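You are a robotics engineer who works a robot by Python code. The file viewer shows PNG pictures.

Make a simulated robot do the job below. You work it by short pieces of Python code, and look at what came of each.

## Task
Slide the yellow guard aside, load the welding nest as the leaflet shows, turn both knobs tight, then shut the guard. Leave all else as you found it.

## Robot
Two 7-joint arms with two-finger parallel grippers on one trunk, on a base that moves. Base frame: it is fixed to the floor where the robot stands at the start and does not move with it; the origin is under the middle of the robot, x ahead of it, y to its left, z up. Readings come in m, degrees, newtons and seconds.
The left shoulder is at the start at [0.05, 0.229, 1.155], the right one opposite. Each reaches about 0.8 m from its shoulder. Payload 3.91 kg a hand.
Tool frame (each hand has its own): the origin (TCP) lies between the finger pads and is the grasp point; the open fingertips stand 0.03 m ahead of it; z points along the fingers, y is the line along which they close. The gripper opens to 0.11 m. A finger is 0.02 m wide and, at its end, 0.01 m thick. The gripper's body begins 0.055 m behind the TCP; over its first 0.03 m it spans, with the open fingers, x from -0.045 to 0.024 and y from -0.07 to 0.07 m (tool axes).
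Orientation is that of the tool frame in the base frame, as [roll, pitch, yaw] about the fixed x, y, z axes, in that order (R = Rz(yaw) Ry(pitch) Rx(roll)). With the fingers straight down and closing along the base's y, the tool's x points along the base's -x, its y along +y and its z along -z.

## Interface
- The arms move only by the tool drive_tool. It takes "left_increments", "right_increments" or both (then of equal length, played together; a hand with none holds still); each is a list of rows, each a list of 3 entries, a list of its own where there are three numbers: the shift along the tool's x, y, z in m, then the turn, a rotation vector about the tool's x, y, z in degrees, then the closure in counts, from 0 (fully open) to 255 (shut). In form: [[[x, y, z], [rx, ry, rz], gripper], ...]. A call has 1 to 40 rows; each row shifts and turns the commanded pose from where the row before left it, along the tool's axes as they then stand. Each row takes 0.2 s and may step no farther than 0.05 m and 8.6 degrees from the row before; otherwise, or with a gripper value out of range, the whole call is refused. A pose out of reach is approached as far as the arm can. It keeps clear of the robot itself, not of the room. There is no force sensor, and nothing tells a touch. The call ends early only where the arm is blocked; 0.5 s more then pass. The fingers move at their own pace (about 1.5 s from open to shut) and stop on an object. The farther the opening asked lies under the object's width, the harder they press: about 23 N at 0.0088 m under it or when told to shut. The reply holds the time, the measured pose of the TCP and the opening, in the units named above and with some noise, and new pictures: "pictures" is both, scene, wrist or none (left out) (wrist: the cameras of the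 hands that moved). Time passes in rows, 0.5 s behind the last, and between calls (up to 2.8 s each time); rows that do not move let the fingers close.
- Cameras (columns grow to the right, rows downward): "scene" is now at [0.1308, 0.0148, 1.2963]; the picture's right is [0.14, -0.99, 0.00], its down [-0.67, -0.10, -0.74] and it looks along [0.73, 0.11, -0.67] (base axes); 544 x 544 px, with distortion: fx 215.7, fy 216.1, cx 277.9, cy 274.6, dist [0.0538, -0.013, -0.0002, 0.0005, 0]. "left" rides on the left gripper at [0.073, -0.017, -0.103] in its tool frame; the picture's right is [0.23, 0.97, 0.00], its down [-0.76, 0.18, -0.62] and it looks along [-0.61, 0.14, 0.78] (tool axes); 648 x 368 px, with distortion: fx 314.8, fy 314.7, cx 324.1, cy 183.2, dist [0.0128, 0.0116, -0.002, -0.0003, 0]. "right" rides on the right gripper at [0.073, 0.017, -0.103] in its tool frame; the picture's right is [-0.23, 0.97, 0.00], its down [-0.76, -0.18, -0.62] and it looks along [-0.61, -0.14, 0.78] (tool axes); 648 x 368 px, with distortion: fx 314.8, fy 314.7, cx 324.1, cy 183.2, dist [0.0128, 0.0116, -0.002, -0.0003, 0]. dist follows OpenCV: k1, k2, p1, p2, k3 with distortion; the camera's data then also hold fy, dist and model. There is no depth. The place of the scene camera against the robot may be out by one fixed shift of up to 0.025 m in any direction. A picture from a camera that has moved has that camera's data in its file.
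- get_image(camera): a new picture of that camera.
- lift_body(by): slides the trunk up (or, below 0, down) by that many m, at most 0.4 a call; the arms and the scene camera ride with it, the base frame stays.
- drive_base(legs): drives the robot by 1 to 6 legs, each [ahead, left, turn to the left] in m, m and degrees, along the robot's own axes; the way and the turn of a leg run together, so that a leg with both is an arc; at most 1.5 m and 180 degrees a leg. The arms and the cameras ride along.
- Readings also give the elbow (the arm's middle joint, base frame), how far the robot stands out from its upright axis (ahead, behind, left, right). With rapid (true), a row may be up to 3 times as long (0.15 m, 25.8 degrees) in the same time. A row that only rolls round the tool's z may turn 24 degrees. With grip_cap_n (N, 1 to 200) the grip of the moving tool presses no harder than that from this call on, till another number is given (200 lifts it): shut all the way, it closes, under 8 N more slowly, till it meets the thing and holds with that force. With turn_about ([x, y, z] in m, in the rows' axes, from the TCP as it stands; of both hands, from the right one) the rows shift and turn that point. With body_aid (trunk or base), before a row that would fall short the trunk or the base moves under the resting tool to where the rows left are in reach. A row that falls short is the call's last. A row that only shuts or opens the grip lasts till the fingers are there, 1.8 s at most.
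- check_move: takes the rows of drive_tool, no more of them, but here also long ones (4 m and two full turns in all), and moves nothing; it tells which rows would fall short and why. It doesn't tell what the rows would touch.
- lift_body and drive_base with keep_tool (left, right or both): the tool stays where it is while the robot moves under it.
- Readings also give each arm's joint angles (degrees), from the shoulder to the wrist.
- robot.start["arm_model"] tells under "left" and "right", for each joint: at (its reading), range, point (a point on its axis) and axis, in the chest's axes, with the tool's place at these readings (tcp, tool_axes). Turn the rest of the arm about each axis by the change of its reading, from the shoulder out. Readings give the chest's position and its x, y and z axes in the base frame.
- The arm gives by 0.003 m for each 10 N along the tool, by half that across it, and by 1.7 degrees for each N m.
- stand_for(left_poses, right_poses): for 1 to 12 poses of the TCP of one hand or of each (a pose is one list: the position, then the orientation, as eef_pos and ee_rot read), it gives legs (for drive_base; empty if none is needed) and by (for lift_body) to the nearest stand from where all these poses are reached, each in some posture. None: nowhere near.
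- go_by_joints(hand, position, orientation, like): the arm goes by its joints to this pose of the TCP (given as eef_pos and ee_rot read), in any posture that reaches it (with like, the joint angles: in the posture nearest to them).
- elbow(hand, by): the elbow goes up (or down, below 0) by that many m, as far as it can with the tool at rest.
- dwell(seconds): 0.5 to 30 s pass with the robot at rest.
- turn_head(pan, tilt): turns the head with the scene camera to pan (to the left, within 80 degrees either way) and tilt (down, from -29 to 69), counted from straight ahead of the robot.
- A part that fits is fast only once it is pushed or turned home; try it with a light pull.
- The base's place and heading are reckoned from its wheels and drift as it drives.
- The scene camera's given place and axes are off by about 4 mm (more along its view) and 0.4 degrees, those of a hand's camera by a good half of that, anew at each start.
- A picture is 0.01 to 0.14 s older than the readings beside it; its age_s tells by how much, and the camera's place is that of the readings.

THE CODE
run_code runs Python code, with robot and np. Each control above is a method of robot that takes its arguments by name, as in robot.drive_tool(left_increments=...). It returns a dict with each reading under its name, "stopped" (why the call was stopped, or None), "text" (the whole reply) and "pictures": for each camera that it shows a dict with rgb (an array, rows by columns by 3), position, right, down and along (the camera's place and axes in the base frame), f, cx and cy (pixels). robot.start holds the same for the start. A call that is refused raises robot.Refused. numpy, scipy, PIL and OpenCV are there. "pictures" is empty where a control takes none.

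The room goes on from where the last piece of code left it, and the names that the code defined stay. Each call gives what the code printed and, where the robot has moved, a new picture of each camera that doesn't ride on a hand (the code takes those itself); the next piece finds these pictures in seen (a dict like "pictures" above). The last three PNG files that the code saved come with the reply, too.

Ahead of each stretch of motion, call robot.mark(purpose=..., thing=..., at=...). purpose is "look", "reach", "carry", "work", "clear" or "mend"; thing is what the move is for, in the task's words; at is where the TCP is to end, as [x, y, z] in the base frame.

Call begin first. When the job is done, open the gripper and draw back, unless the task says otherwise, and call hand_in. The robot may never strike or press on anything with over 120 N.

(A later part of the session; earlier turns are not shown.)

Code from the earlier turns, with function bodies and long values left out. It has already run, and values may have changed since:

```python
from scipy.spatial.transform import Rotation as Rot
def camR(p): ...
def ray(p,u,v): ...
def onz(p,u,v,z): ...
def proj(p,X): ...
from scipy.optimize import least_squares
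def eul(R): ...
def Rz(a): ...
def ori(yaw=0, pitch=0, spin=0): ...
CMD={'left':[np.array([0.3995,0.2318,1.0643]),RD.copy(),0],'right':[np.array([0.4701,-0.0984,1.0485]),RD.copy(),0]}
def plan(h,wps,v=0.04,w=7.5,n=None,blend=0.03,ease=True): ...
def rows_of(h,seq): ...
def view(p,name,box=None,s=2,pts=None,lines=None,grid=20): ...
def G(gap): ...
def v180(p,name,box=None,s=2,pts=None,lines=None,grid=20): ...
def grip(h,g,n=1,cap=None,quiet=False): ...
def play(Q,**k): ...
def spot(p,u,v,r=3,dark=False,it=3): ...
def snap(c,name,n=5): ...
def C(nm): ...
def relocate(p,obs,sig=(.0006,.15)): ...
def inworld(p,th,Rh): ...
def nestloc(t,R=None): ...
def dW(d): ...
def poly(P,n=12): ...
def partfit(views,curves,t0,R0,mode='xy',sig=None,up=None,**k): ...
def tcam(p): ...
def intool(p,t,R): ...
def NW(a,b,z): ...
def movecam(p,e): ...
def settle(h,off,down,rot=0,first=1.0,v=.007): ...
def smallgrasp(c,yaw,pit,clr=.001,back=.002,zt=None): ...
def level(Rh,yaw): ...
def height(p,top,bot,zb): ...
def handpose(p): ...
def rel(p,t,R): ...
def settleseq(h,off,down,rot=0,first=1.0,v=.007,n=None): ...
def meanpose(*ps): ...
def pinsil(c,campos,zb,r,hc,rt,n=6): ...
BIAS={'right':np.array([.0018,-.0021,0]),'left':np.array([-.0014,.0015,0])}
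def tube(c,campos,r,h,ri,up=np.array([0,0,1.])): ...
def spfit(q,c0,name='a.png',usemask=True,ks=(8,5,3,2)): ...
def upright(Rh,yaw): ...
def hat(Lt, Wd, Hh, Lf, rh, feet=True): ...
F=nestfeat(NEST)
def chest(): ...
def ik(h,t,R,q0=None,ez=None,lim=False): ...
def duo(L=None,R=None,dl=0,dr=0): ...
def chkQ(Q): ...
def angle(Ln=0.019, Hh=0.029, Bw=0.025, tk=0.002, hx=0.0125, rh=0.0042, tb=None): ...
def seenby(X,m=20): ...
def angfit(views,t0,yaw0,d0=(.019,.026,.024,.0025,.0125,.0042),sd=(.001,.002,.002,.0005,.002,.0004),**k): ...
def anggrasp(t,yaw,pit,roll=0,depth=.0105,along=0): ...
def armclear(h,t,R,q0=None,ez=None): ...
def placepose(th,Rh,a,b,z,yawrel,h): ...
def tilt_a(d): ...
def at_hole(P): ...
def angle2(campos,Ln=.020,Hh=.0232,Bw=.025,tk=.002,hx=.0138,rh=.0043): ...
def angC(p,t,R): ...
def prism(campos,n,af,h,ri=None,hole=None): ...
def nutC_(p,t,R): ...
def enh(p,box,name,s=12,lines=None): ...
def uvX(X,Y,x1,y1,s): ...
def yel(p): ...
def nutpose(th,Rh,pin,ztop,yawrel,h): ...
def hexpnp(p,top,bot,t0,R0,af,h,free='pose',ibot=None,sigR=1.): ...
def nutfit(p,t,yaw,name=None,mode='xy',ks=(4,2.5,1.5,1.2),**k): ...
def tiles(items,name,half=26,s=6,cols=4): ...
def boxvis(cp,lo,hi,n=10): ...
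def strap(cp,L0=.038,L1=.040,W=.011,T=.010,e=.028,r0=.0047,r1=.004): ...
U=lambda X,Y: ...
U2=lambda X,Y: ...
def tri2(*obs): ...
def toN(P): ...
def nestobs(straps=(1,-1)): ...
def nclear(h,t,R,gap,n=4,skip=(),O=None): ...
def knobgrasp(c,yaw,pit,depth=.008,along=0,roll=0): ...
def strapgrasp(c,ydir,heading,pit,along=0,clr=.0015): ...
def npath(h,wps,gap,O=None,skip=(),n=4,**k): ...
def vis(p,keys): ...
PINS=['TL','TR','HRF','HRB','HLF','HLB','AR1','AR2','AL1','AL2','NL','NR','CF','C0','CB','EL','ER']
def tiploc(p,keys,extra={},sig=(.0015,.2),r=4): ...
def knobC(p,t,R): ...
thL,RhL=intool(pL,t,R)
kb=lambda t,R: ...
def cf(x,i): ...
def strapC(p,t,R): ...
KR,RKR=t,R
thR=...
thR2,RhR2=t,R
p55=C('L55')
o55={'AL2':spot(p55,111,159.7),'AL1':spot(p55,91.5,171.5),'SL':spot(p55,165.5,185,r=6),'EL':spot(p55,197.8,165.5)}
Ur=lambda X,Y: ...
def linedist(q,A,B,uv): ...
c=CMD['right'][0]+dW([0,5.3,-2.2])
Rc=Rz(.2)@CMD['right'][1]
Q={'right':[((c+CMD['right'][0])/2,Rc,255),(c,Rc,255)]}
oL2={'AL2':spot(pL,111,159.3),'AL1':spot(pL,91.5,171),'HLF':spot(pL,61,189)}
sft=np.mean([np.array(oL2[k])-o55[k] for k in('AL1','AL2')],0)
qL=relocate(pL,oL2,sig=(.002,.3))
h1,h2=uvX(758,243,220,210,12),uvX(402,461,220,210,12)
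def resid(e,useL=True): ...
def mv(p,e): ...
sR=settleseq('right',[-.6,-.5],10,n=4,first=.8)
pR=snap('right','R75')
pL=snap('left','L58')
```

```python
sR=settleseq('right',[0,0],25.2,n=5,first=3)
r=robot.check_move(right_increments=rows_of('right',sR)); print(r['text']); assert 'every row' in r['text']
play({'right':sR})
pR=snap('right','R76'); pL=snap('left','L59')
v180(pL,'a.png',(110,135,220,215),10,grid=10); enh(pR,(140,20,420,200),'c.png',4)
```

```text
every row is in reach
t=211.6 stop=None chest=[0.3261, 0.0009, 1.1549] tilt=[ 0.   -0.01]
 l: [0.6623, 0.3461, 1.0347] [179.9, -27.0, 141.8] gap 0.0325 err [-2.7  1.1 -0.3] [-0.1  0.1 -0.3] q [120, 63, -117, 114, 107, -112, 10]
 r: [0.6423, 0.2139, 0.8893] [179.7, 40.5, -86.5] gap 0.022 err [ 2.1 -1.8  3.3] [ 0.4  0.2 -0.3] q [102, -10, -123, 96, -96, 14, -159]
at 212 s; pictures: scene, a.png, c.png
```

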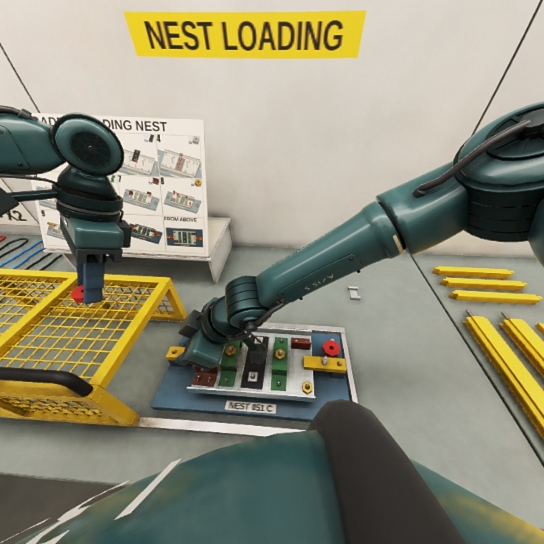

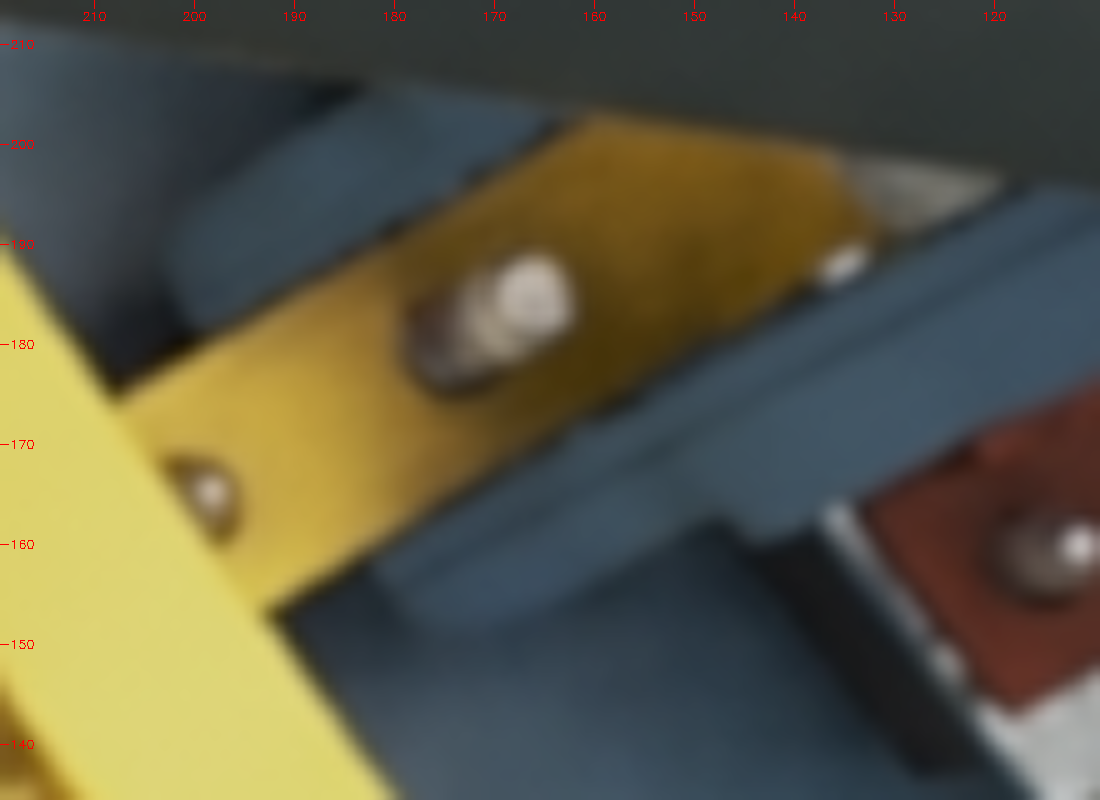

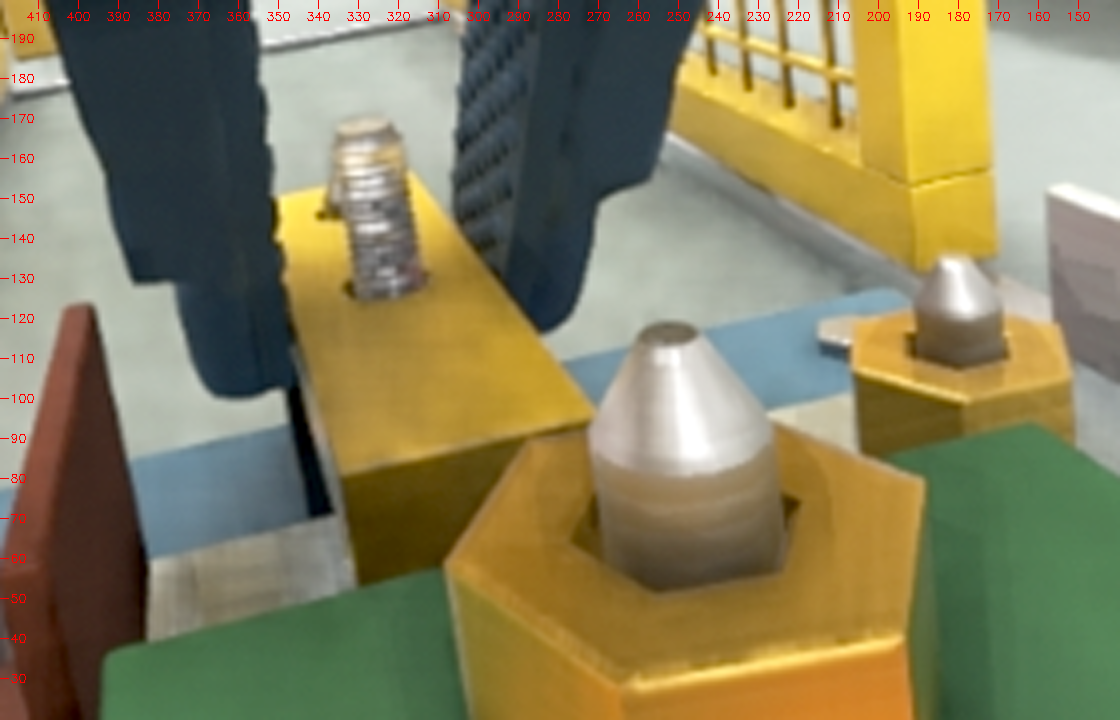

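```python
robot.mark(purpose='clear',thing='second yellow clamp strap',at=CMD['right'][0].tolist())
grip('right',G(.028))
pL=snap('left','L60'); pR=snap('right','R77'); enh(pR,(140,20,420,200),'c.png',4)
tq=tcam(pL); t,R=partfit([tq],knobC(tq,thL,RhL),thL,RhL,'full',up=True,usemask=False,sig=[.001,.001,.001,.01,.01,.03],ks=(2,1.5,1.2),name='a.png'); print((t-thL)*1000); thL2,RhL2=t,R
def knobpose(th,Rh,pin,ztop,heading):
    R=upright(Rh,heading); return np.r_[F[pin][:2],ztop]-R@th,R
for hd in range(20,-221,-15):
    s=[]
    for z in(.905,.8855):
        t,R=knobpose(thL,RhL,'SL',z,hd); s.append(nclear('left',t,R,.041,n=1,skip=('studL',))[0])
    print(hd,s,ik('left',t,R,[80,40,-100,110,90,-100,60+hd],1.14)[0].round().astype(int).tolist())
```

```text
t=212.1 stop=None chest=[0.3261, 0.001, 1.1549] tilt=[0. 0.]
 l: [0.6623, 0.3461, 1.0346] [179.9, -27.0, 141.8] gap 0.0325 err [-2.7  1.1 -0.4] [-0.1  0.1 -0.3] q [120, 63, -117, 114, 107, -112, 10]
 r: [0.6417, 0.215, 0.8871] [179.7, 40.6, -86.6] gap 0.0277 err [ 1.5 -0.7  1.1] [ 0.5  0.2 -0.4] q [102, -10, -124, 96, -96, 14, -159]
edgefit n=87 med 0.10 px, within .6: 99%
part [0.0057 0.0004 0.0231] [159.95, 18.23, 131.41]
[ 0.45416345 -0.15958875 -1.10502579]
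20 [(-10.1, 'rail', 'bar'), (-10.9, 'rail', 'bar')] [87, 58, -101, 113, 109, -86, 72]
5 [(-5.4, 'rail', 'bar'), (-5.5, 'rail', 'bar')] [87, 53, -101, 111, 107, -91, 62]
-10 [(10.6, 'rail', 'bar'), (2.7, 'rail', 'bar')] [87, 49, -102, 112, 104, -95, 52]
-25 [(20.1, 'tip-1', 'angL'), (5.8, 'tip-1', 'strapL')] [87, 46, -102, 113, 101, -98, 42]
-40 [(16.5, 'tip-1', 'angL'), (4.7, 'tip-1', 'angL')] [87, 43, -103, 115, 96, -101, 33]
-55 [(12.3, 'tip-1', 'angL'), (4.2, 'tip-1', 'angL')] [88, 41, -103, 118, 92, -103, 24]
-70 [(11.6, 'tip-1', 'angL'), (1.7, 'tip-1', 'angL')] [88, 39, -104, 123, 86, -104, 14]
-85 [(16.1, 'tip-1', 'angL'), (7.2, 'tip-1', 'angL')] [88, 39, -105, 127, 80, -105, 5]
-100 [(21.4, 'tip-1', 'angL'), (7.8, 'tip1', 'strapL')] [88, 39, -106, 132, 74, -105, -6]
-115 [(25.6, 'tip1', 'strapL'), (6.1, 'tip1', 'strapL')] [88, 41, -108, 138, 66, -104, -17]
-130 [(25.6, 'tip1', 'strapL'), (6.1, 'tip1', 'strapL')] [88, 44, -110, 143, 58, -102, -30]
-145 [(22.4, 'rail', 'bar'), (6.1, 'tip1', 'strapL')] [88, 49, -112, 147, 50, -98, -44]
-160 [(10.9, 'rail', 'bar'), (2.1, 'rail', 'bar')] [88, 57, -114, 151, 43, -91, -61]
-175 [(-4.1, 'rail', 'bar'), (-5.3, 'house', 'bar')] [87, 65, -114, 152, 38, -82, -81]
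-190 [(-9.9, 'rail', 'bar'), (-10.8, 'rail', 'bar')] [86, 75, -113, 152, 39, -71, -103]
-205 [(-9.9, 'rail', 'bar'), (-10.9, 'rail', 'bar')] [82, 82, -107, 150, 46, -61, -127]
-220 [(-9.9, 'rail', 'bar'), (-10.9, 'rail', 'bar')] [72, 86, -95, 147, 58, -54, -152]
at 212 s; pictures: scene, c.png, a.png
```

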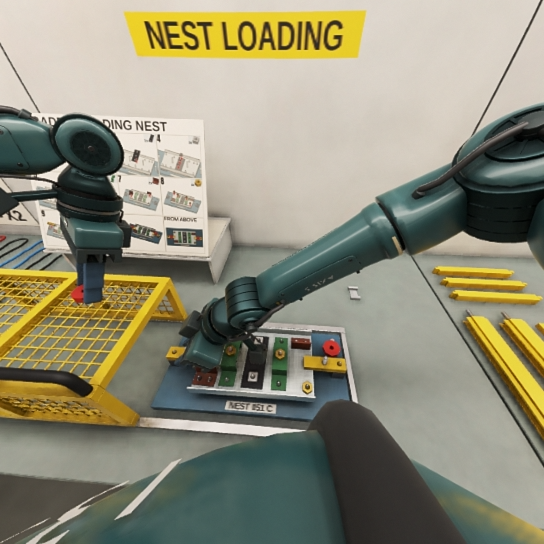

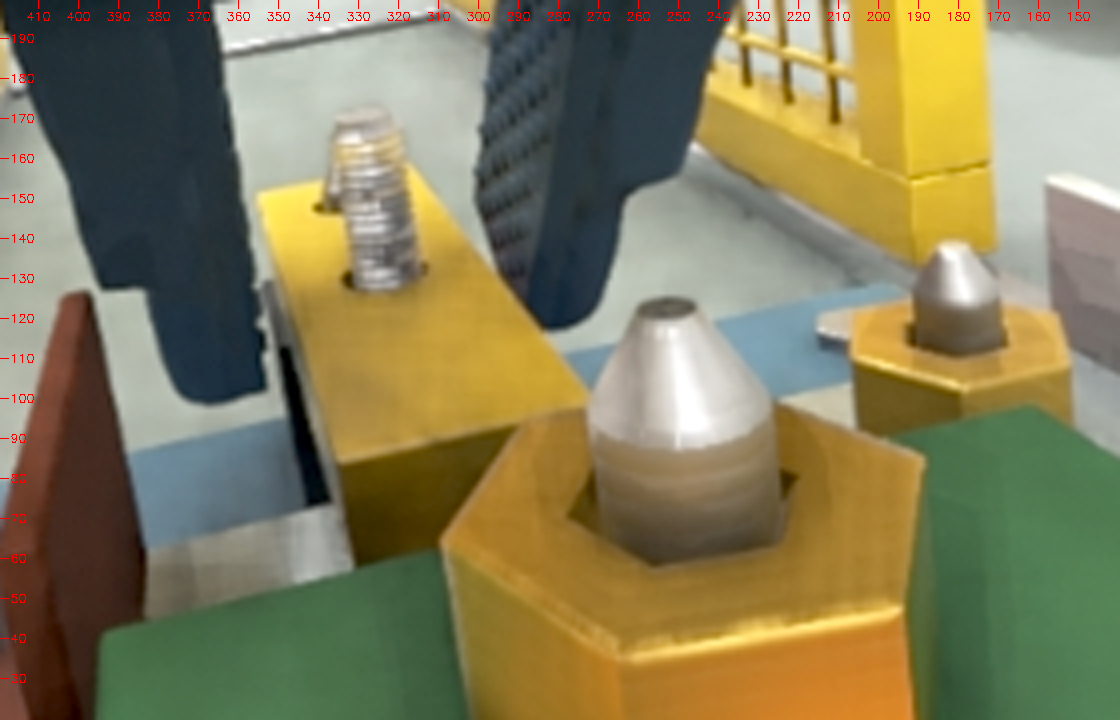

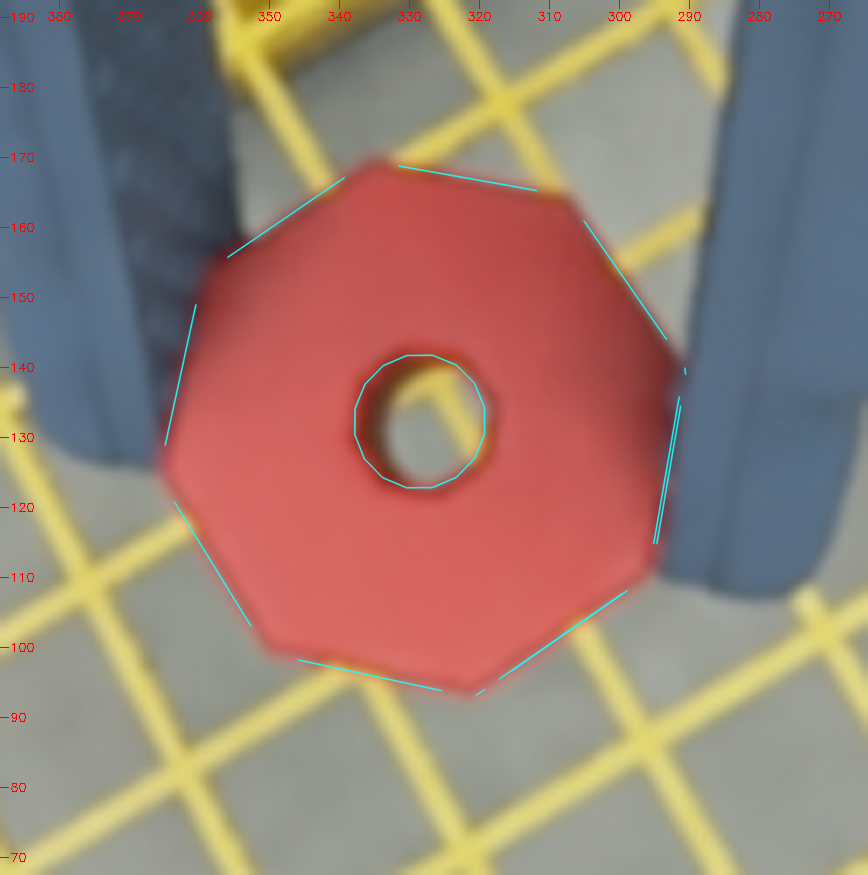

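```python
q55=relocate(p55,o55,sig=(.002,.3)); p52=C('L52'); q52=relocate(p52,{'EL':spot(p52,309.5,38.5),'AL2':spot(p52,154.5,36.5),'SL':spot(p52,260.5,67.5,r=10)},sig=(.0015,.2))
def bar(x): return [np.array([NW(a,x[0],x[1]) for a in np.linspace(-.09,.09,40)])]
v180(q52,'a.png',(400,0,648,200),4,lines=bar([.187,.965])+bar([.187,.945]))
for z in(.958,.962,.966):
    print(z,[nestloc(onz(q55,*uv,z))[:2].tolist() for uv in(uvX(180,272,260,250,6),uvX(580,838,260,250,6))])
```

```text
reloc [ 0.6 -2.3 -0.1] [-0.2   0.02 -0.02] res [ 0.1 -0.1  0.1  0.1 -0.4  0.1  0.1 -0. ]
reloc [-0.4 -1.6 -0.6] [-0.09  0.01 -0.07] res [ 0.1  0.1  0.   0.2 -0.2 -0.2]
0.958 [[32.23, 188.64], [-37.26, 188.93]]
0.962 [[31.66, 189.9], [-36.47, 190.18]]
0.966 [[31.09, 191.15], [-35.68, 191.43]]
at 212 s; pictures: a.png
```

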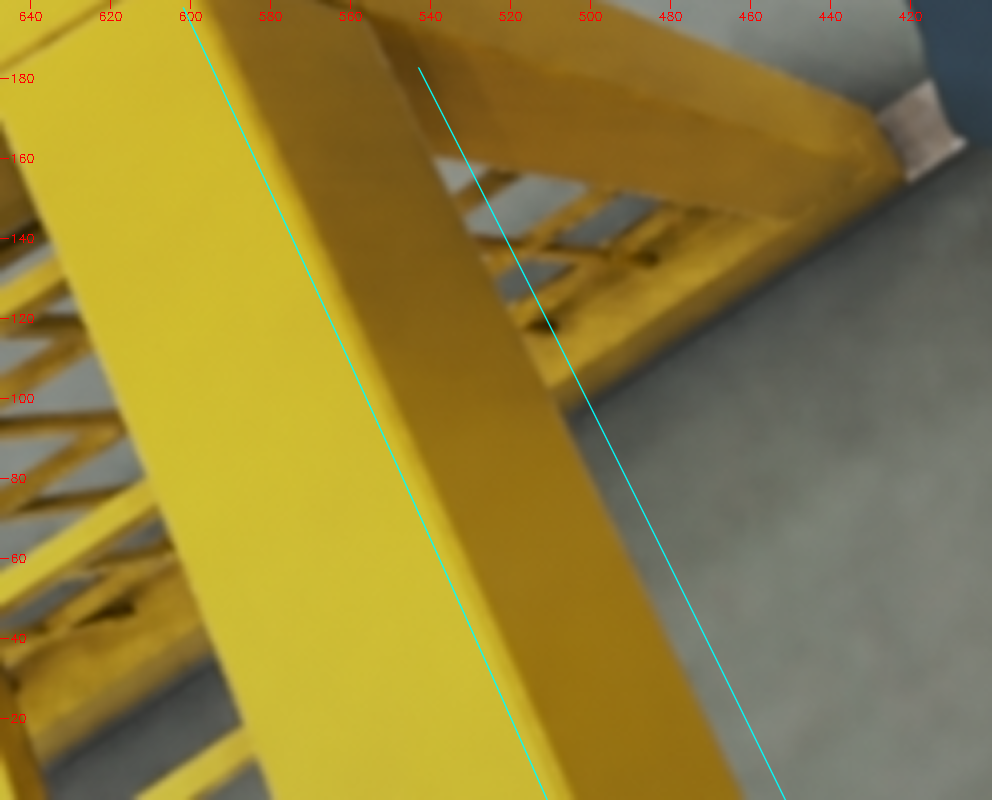

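```python
for z in(.955,.958,.961,.964):
    print(z,'top edge',[nestloc(onz(q52,*uvX(X,Y,648,200,4),z))[:2].tolist() for X,Y in((212,20),(565,780))],'other edge',[nestloc(onz(q52,*uvX(X,Y,648,200,4),z))[:2].tolist() for X,Y in((10,145),(265,780))])
for z in(.940,.943,.946,.949): print(z,'lower edge',[nestloc(onz(q52,*uvX(X,Y,648,200,4),z))[:2].tolist() for X,Y in((440,170),(738,780))])
for z in(.958,.962): print(z,'55 other edge',[nestloc(onz(q55,*uvX(X,Y,260,250,6),z))[:2].tolist() for X,Y in((125,450),(380,835))])
tq=tcam(C('L28'))
for nm,uv in dict(c1=(552,265.5),c2=(96,194.5),c3=(603,339),c4=(35,268)).items():
    o,d=ray(tq,*uv); print(nm,[(o+d*(z-o[2])/d[2]).round(4).tolist() for z in(-.055,)],(o+d*(.024-o[0])/d[0]).round(4))
```

```text
0.955 top edge [[96.22, 192.97], [33.63, 192.95]] other edge [[96.43, 209.8], [45.02, 210.11]]
0.958 top edge [[93.73, 190.78], [33.34, 190.76]] other edge [[93.93, 207.02], [44.33, 207.32]]
0.961 top edge [[91.24, 188.59], [33.04, 188.57]] other edge [[91.44, 204.24], [43.64, 204.53]]
0.964 top edge [[88.76, 186.4], [32.75, 186.38]] other edge [[88.94, 201.46], [42.95, 201.73]]
0.94 lower edge [[83.91, 192.24], [27.59, 192.42]]
0.943 lower edge [[82.16, 190.4], [27.52, 190.57]]
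0.946 lower edge [[80.42, 188.56], [27.45, 188.72]]
0.949 lower edge [[78.67, 186.71], [27.38, 186.87]]
0.958 55 other edge [[18.82, 204.68], [-27.38, 205.38]]
0.962 55 other edge [[18.51, 205.62], [-26.79, 206.31]]
c1 [[0.0229, 0.0543, -0.055]] [ 0.024   0.0528 -0.0561]
c2 [[0.0226, -0.0549, -0.055]] [ 0.024  -0.0539 -0.0564]
c3 [[-0.0074, 0.0956, -0.055]] [ 0.024   0.0524 -0.0742]
c4 [[-0.0072, -0.0746, -0.055]] [ 0.024  -0.0533 -0.0741]
at 212 s; pictures: none, as the robot has not moved
```

```python
_nestobs=nestobs
def nestobs(straps=(1,-1)):
    O=_nestobs(straps); O['bar']=([-.115,.1885,.945],[.115,.6,.961]); O['postF']=([-.12,.1885,.82],[-.094,.6,.961]); O['postB']=([.094,.1885,.82],[.12,.6,.961])
    for k in('strapL','strapR'):
        if k in O: lo,hi=O[k]; hi[2]=.8687
    return O
thL=(thL+thL2)/2
tw,Rw=knobpose(thL,RhL,'SL',.911,-14); tw=tw-np.array([-.003,-.001,0])
cL,RcL=CMD['left'][:2]; cR,RcR=CMD['right'][:2]
WL=[(np.array([tw[0],tw[1]+.005,1.03]),Rz(-8)@Rw,255),(tw+[0,0,.03],Rw,255),(tw,Rw,255)]
print(npath('left',WL,.033,skip=('studL',)))
yk=eul(RKR)[2]; tK,RK=knobgrasp(KR,yk,0,.008); preK=tK+[0,0,.042]-BIAS['right']
WR=[(cR+[0,-.004,.04],RcR,G(.028)),(np.array([.67,.08,.965]),ori(58,20),G(.036)),(preK+[-.004,.012,.03],RK,G(.042)),(preK,RK,G(.042))]
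print(npath('right',WR,None,skip=('studL','strapL','blockL')))
sL=plan('left',WL,blend=.03); sR=plan('right',WR,w=8,blend=.018); print(len(sL),len(sR))
print([(toN(t+R@thL)[1].round(3),(t+R@thL)[2].round(3)) for t,R,g in sL])
Q=duo(sL,sR,max(0,len(sR)-len(sL)),0); chkQ(Q)
```

```text
[(20.7, 23, 'rail', 'bar'), (24.4, 23, 'rail', 'postB'), (26.1, 17, 'tip1', 'bar'), (27.6, 20, 'fin1', 'bar')]
[(8.7, 0, 'fin1', 'angL'), (11.3, 0, 'tip1', 'heelL'), (11.5, 0, 'tip-1', 'heelL'), (12.7, 0, 'tip1', 'angL')]
7 14
[(np.float64(0.247), np.float64(1.016)), (np.float64(0.208), np.float64(1.014)), (np.float64(0.17), np.float64(1.013)), (np.float64(0.143), np.float64(1.0)), (np.float64(0.135), np.float64(0.967)), (np.float64(0.132), np.float64(0.93)), (np.float64(0.132), np.float64(0.911))]
14 rows: every row is in reach
at 212 s; pictures: scene
```

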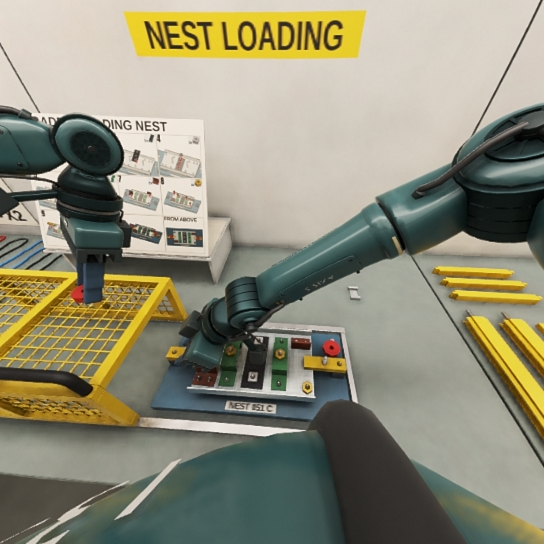

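```python
sL=plan('left',WL,v=.028,blend=.03); Q=duo(sL,sR,len(sR)-len(sL)+1,0)
r=robot.check_move(**{h+'_increments':rows_of(h,q) for h,q in Q.items()}); assert 'every row' in r['text']
robot.mark(purpose='carry',thing='left red knob',at=tw.tolist())
play(Q)
pR=snap('right','R78'); pL=snap('left','L61')
v180(pL,'a.png',(130,0,520,240),3,pts=[F[k] for k in PINS+['SL']]); enh(pL,(300,105,360,160),'b.png',14)
KR,RKR=partfit([pR],knobC(pR,KR,RKR),KR,RKR,'flat',ks=(6,4,2,1.5)); v180(pR,'c.png',(130,0,520,240),3,pts=[F[k] for k in PINS+['SR']],lines=[c@RKR.T+KR for c in knobC(pR,KR,RKR)])
```

```text
t=215.5 stop=None chest=[0.3262, 0.001, 1.1551] tilt=[0.01 0.  ]
 l: [0.6558, 0.2184, 0.9307] [179.8, -27.0, 165.5] gap 0.0325 err [-3.8  1.8  1.1] [-0.1  0.1 -0.6] q [105, 45, -120, 113, 113, -87, 45]
 r: [0.7018, -0.0624, 0.9161] [179.8, 0.1, -158.5] gap 0.0412 err [ 1.2 -2.1  1.1] [ 0.2 -0.  -0.1] q [118, 16, -131, 113, -73, 52, -120]
edgefit n=93 med 0.11 px, within .6: 100%
part [ 0.7016 -0.0606  0.8531] [0.0, 0.0, 22.66]
at 216 s; pictures: scene, a.png, b.png, c.png
```

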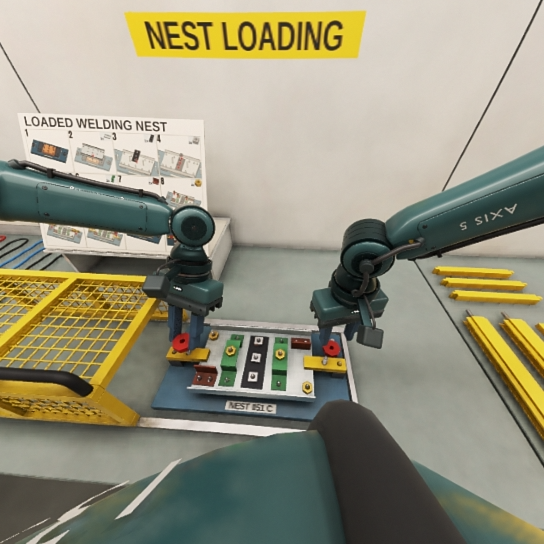

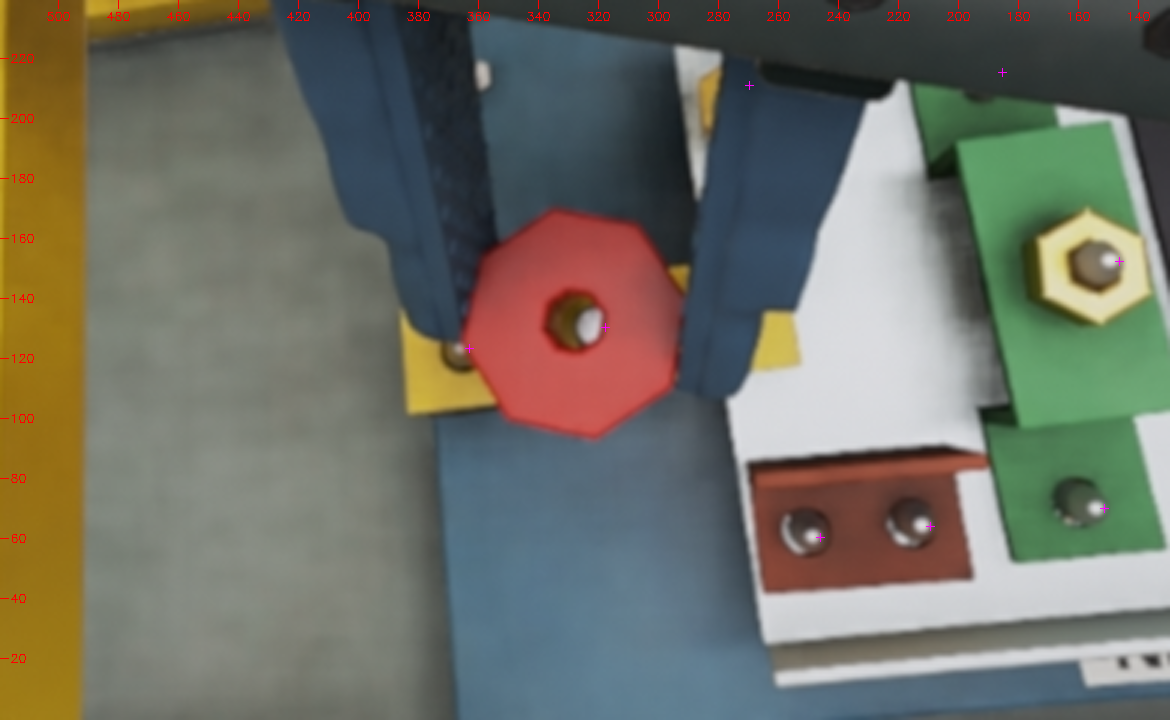

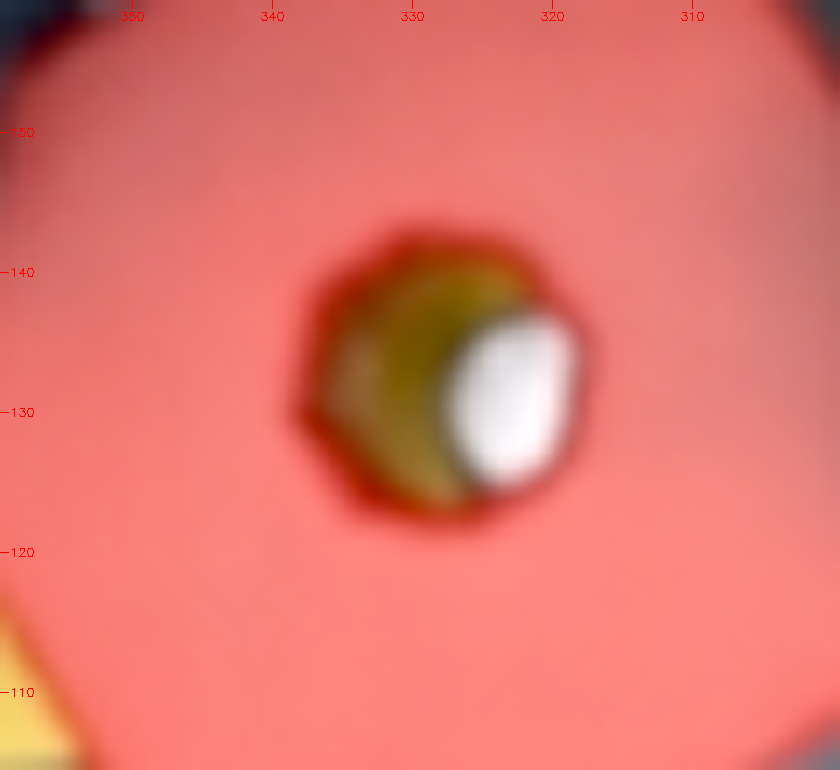

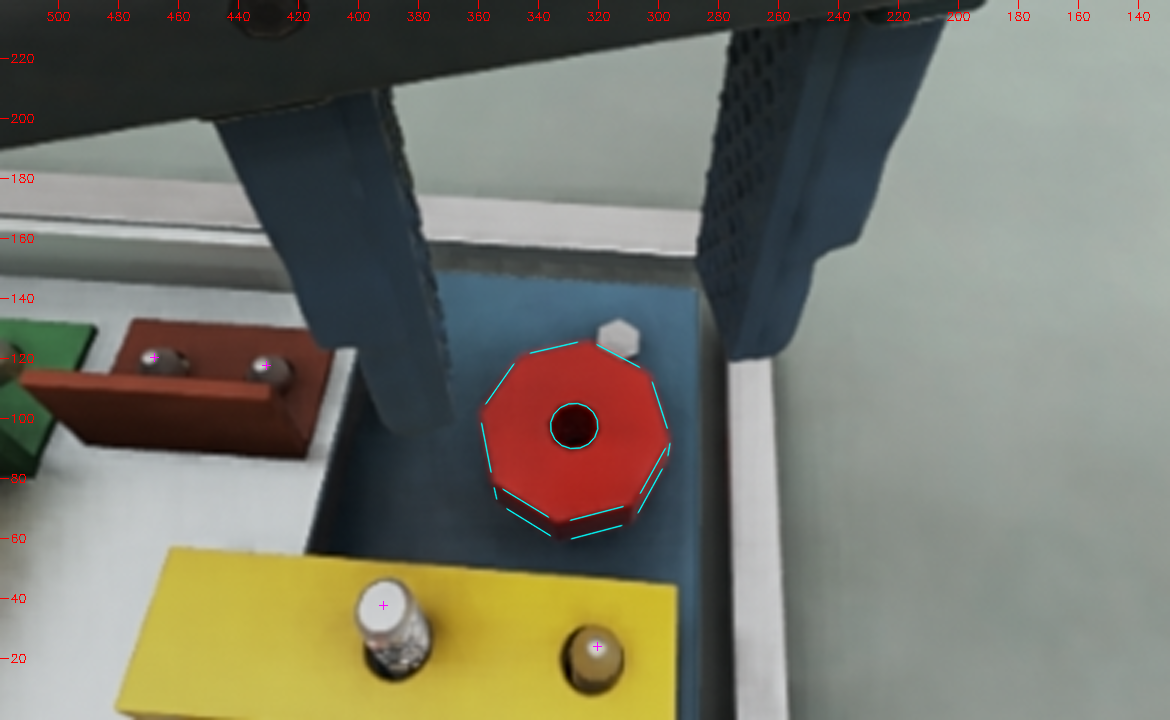

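```python
qL=tiploc(pL,['AL1','AL2','HLF','TL'],extra={'SL':(321.3,131)})
tq=tcam(pL); t,R=partfit([tq],knobC(tq,thL,RhL),thL,RhL,'full',up=True,usemask=False,sig=[.001,.001,.001,.01,.01,.03],ks=(2,1.5,1.2)); thL=(thL+t)/2
tk,Rk=inworld(qL,thL,RhL); print('left knob',nestloc(tk),Rk[:,2].round(3))
qR=tiploc(pR,['AR1','AR2','ER'],extra={'SR':spot(pR,392.5,38,r=11)})
KR,RKR=partfit([qR],knobC(qR,KR,RKR),KR,RKR,'flat',ks=(4,2,1.5)); print(nestloc(KR,RKR))
```

```text
reloc [-0.3 -1.6 -1. ] [ 0.02 -0.02 -0.08] res [ 0.1  0.   0.2 -0.  -0.  -0.  -0.1  0.2 -0.3 -0.2]
edgefit n=87 med 0.16 px, within .6: 99%
part [0.0058 0.0004 0.023 ] [159.91, 18.2, 131.47]
left knob [ -0.24 132.86  57.89] [0.001 0.003 1.   ]
reloc [ 0.4  0.4 -0.7] [ 0.04 -0.24  0.08] res [-0.  -0.1 -0.3  0.  -0.1 -0.1  0.4  0.1]
edgefit n=93 med 0.11 px, within .6: 100%
part [ 0.7019 -0.0609  0.8526] [0.0, 0.0, 22.52]
(array([  41.39, -152.66,   -0.62]), array([ 0.  ,  0.  , 18.69]))
at 216 s; pictures: none, as the robot has not moved
```

```python
KR[2]=.852; tK,RK=knobgrasp(KR,22.4,0,.0085); tc,Rc=rel(qR,tK,RK); print(nclear('right',tK,RK,.041,n=2))
sR=plan('right',[(tc,Rc,G(.042))],v=.01); sR=sR+[(tc,Rc,G(.042))]
sL=settleseq('left',[-.25,1.3],10,n=len(sR),first=.5)
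Q=duo(sL,sR+[(tc,Rc,255)])
robot.mark(purpose='carry',thing='left red knob',at=sL[-1][0].tolist())
play(Q)
pR=snap('right','R79'); pL=snap('left','L62')
tq=tcam(pL); t,R=partfit([tq],knobC(tq,thL,RhL),thL,RhL,'full',up=True,usemask=False,sig=[.001,.001,.001,.03,.03,.03],ks=(2,1.5,1.2)); print((t-thL)*1000)
qL=tiploc(pL,['AL1','AL2','HLF','TL']); print('left knob',nestloc(inworld(qL,t,R)[0]),inworld(qL,t,R)[1][:,2].round(3))
enh(pL,(280,80,380,180),'a.png',9)
t,R=partfit([pR],knobC(pR,KR,RKR),KR,RKR,'flat',ks=(5,3,2,1.5),usemask=False,name='b.png'); thR,RhR=intool(pR,t,R); print(thR.round(4),eul(RhR))
```

```text
[(8.0, 'fin1', 'strapR'), (8.4, 'fin1', 'angbR')]
t=217.8 stop=None chest=[0.3258, -0.0002, 1.1564] tilt=[0.   0.01]
 l: [0.6567, 0.2162, 0.9202] [179.7, -27.0, 165.4] gap 0.0325 err [-3.2  0.9  0.6] [-0.1  0.  -0.7] q [104, 45, -120, 112, 112, -86, 45]
 r: [0.702, -0.0611, 0.8722] [179.8, 0.0, -157.5] gap 0.0326 err [ 1.9 -2.3 -0.5] [ 0.2  0.1 -0.2] q [108, 17, -128, 111, -83, 54, -116]
edgefit n=87 med 0.14 px, within .6: 99%
part [0.0058 0.0005 0.0228] [159.56, 17.49, 131.89]
[ 0.24048602  0.03887496 -0.51946097]
reloc [-0.2 -1.3 -0.2] [ 0.03 -0.08 -0.08] res [-0.1  0.   0.1 -0.  -0.   0.   0.1 -0. ]
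left knob [  0.37 131.6   48.72] [0.011 0.018 1.   ]
edgefit n=93 med 0.16 px, within .6: 91%
part [ 0.7027 -0.0607  0.8512] [0.0, 0.0, 22.64]
[-0.0005 -0.0002  0.0211] [179.8, 0.02, 179.87]
at 218 s; pictures: scene, a.png, b.png
```

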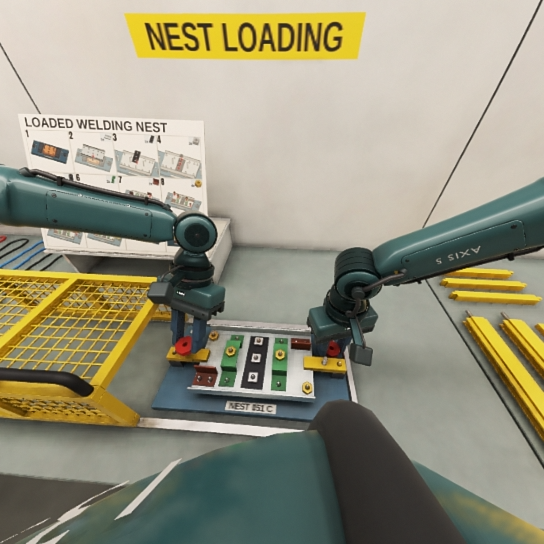

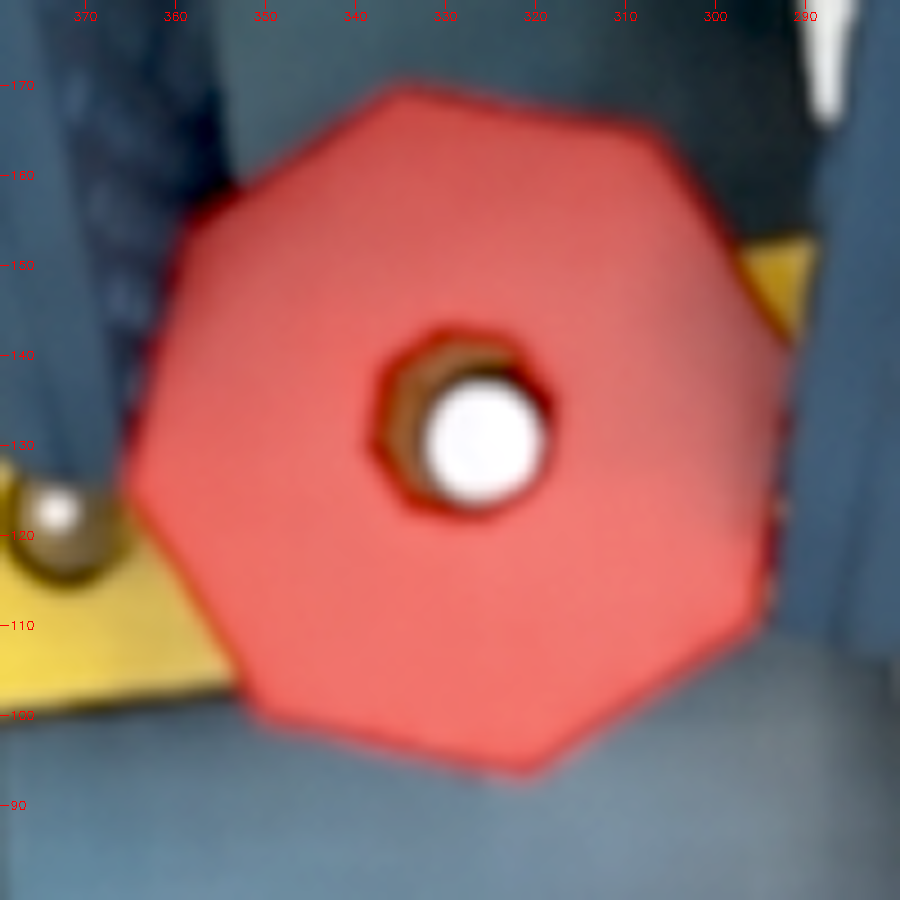

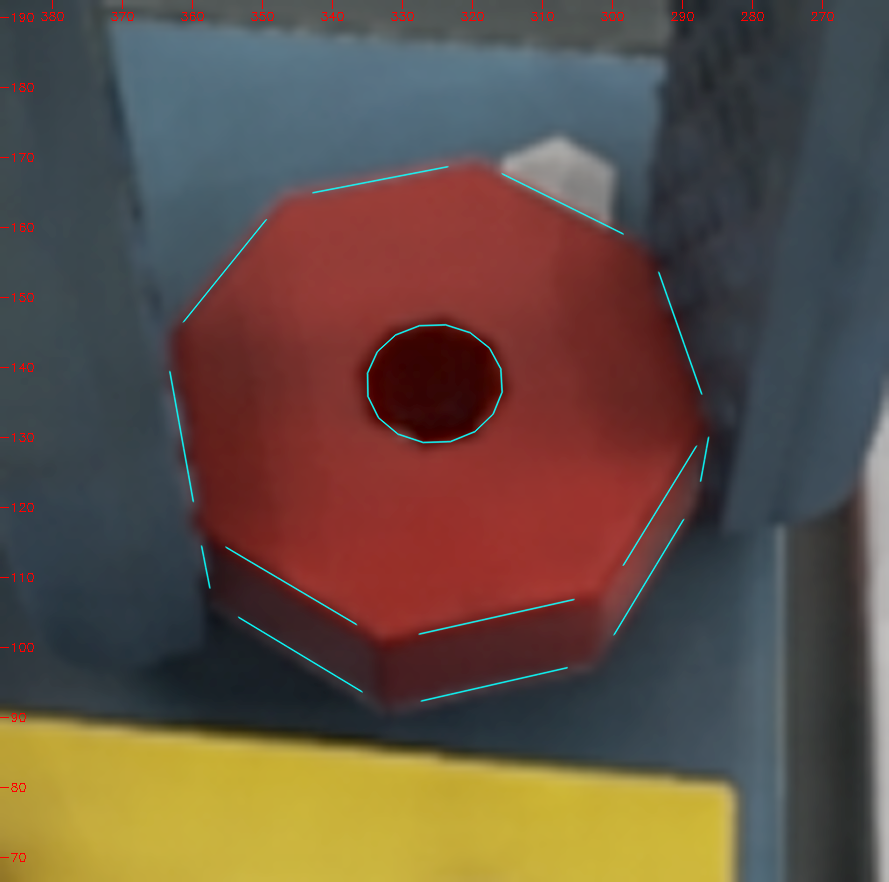

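```python
twR,RwR=knobpose(thR,RhR,'SR',.910,68); twR=twR-np.array([.002,-.0018,0])
cR,RcR=CMD['right'][:2]
WR=[(cR+[0,0,.045],Rz(5)@RcR,255),(twR+[.006,-.003,.012],Rz(-6)@RwR,255),(twR,RwR,255)]
sR=plan('right',WR,v=.02,w=8,blend=.012)
print([(toN(t+R@thR)[:2].round(3).tolist(),(t+R@thR)[2].round(3)) for t,R,g in sR])
sL=settleseq('left',[.2,0],6,n=len(sR),first=.5); Q=duo(sL,sR); chkQ(Q)
```

```text
[([0.04, -0.15], np.float64(0.861)), ([0.04, -0.15], np.float64(0.879)), ([0.039, -0.15], np.float64(0.895)), ([0.032, -0.147], np.float64(0.902)), ([0.025, -0.143], np.float64(0.908)), ([0.017, -0.139], np.float64(0.913)), ([0.009, -0.136], np.float64(0.918)), ([0.002, -0.132], np.float64(0.917)), ([-0.002, -0.13], np.float64(0.91))]
9 rows: every row is in reach
at 218 s; pictures: scene
```

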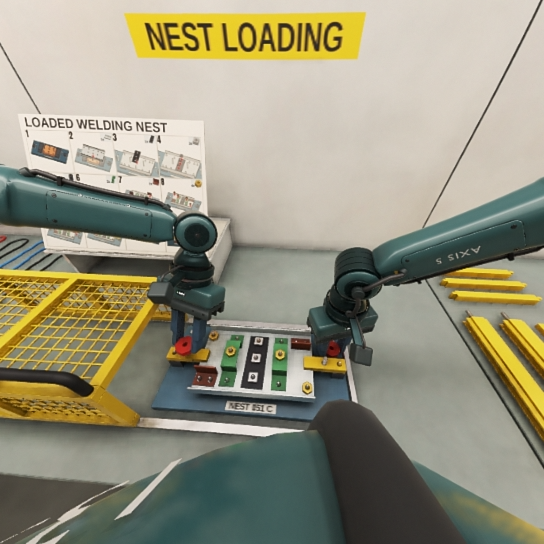

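```python
robot.mark(purpose='carry',thing='right red knob',at=twR.tolist())
play(Q)
pR=snap('right','R80'); pL=snap('left','L63')
tq=tcam(pL); t,R=partfit([tq],knobC(tq,thL,RhL),thL,RhL,'full',up=True,usemask=False,sig=[.001,.001,.001,.03,.03,.03],ks=(2,1.5,1.2)); print((t-thL)*1000)
qL=tiploc(pL,['AL1','AL2','HLF','TL']); print('left knob',nestloc(inworld(qL,t,R)[0]),inworld(qL,t,R)[1][:,2].round(3))
enh(pL,(280,80,380,180),'a.png',9)
v180(pR,'b.png',(130,0,520,240),3,pts=[F[k] for k in PINS+['SR']]); print(vis(pR,PINS))
p=snap('scene','Sx3',n=8); view(p,'c.png',(150,310,360,400),6)
```

```text
t=220.1 stop=None chest=[0.3242, 0.0017, 1.1529] tilt=[-0.01  0.01]
 l: [0.6569, 0.2167, 0.9135] [179.6, -27.1, 165.9] gap 0.0325 err [-2.8  1.4 -0.1] [ 0.1  0.1 -0.3] q [104, 44, -120, 112, 112, -86, 46]
 r: [0.6584, -0.0422, 0.9308] [179.6, 0.2, -112.0] gap 0.0326 err [ 1.5 -0.9 -0.3] [0.3 0.1 0. ] q [113, 19, -119, 120, -80, 61, -155]
edgefit n=87 med 0.13 px, within .6: 98%
part [0.0057 0.0005 0.023 ] [160.1, 17.29, 132.31]
[ 0.0936372   0.12337904 -0.27886835]
reloc [ 0.5 -1.4  0.1] [-0.05 -0.06 -0.02] res [-0.1 -0.   0.1  0.   0.   0.1 -0.  -0.1]
left knob [  0.56 131.66  42.9 ] [0.02  0.013 1.   ]
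['HRF', 'HRB', 'AR1', 'AR2', 'NR', 'ER']
at 220 s; pictures: scene, a.png, b.png, c.png
```

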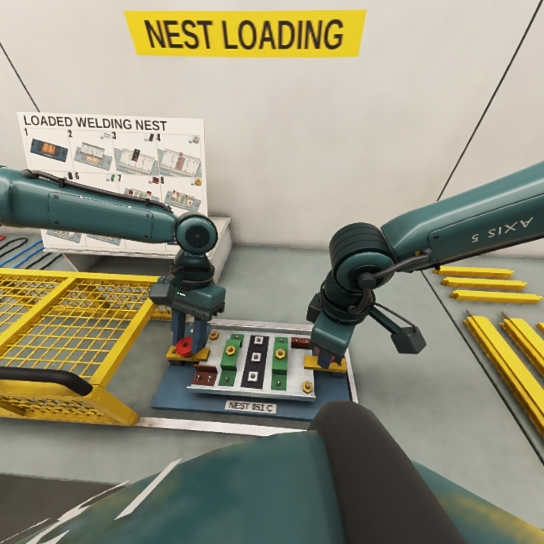

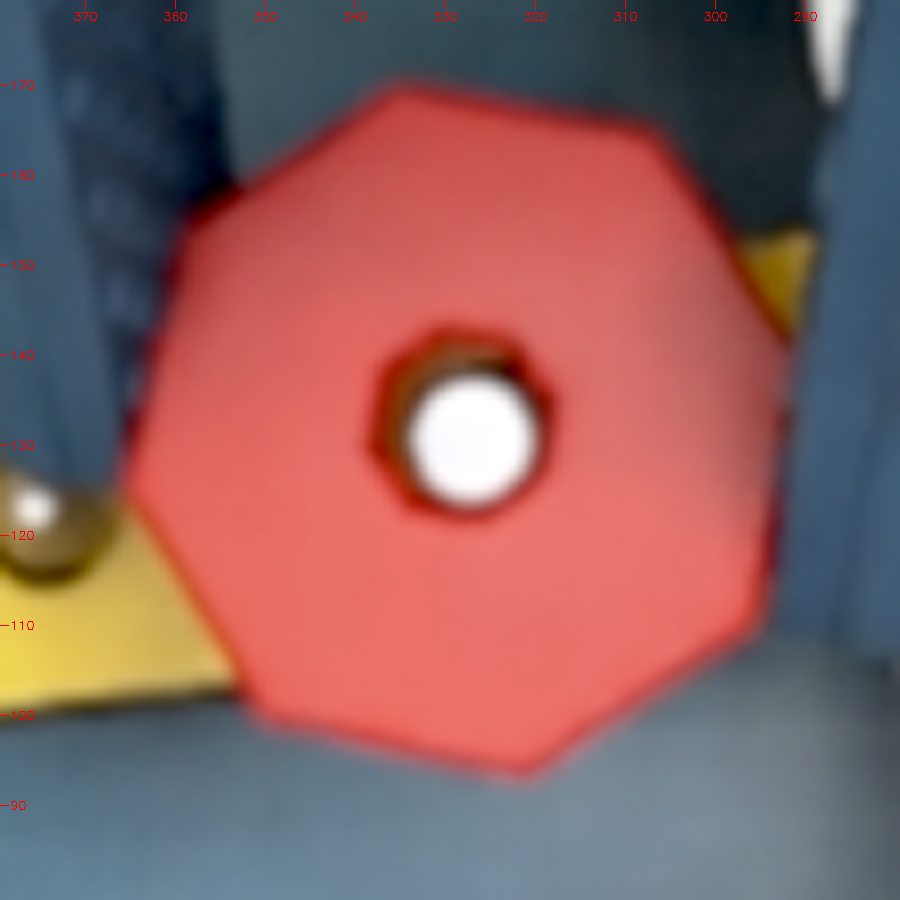

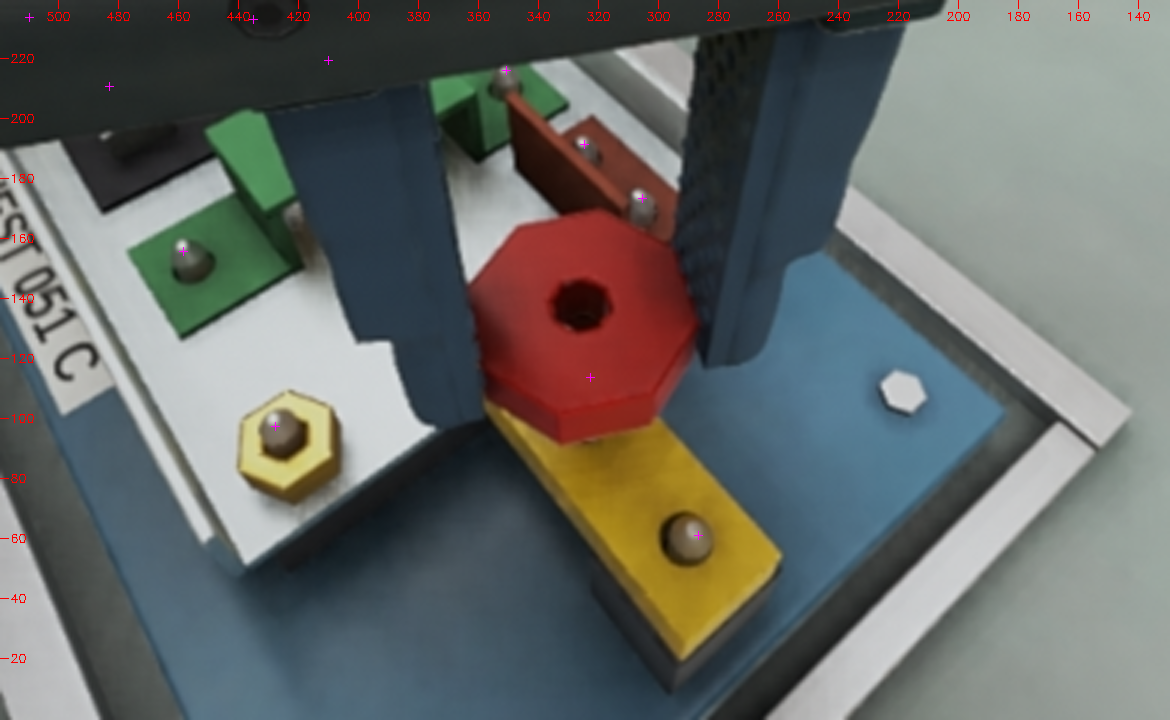

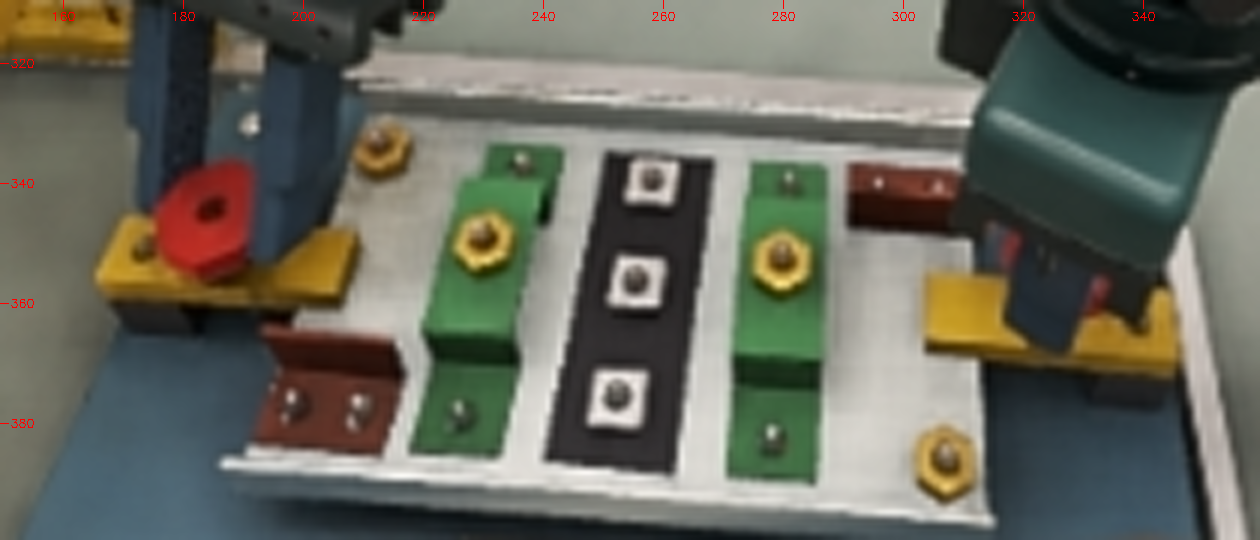

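```python
qR=tiploc(pR,['HRF','HRB','AR1','AR2','NR','ER'])
tq=tcam(pR); t,R=partfit([tq],knobC(tq,thR,RhR),thR,RhR,'full',up=True,usemask=False,sig=[.001,.001,.001,.01,.01,.03],ks=(2,1.5,1.2)); print((t-thR)*1000)
print(nestloc(inworld(qR,t,R)[0]),nestloc(inworld(qR,thR,RhR)[0])); thR=(thR+t)/2
```

```text
reloc [-0.3 -1.   0.3] [-0.02 -0.05 -0.28] res [ 0.  -0.2 -0.1  0.6 -0.1  0.  -0.3 -0.3  0.1 -0.6  0.2  0.6]
edgefit n=93 med 0.14 px, within .6: 100%
part [-0.0007 -0.0003  0.0211] [-179.97, -0.2, 179.36]
[-0.1382633  -0.04921608  0.04012456]
[  -0.2  -131.13   56.68] [  -0.3  -131.23   56.72]
at 220 s; pictures: none, as the robot has not moved
```

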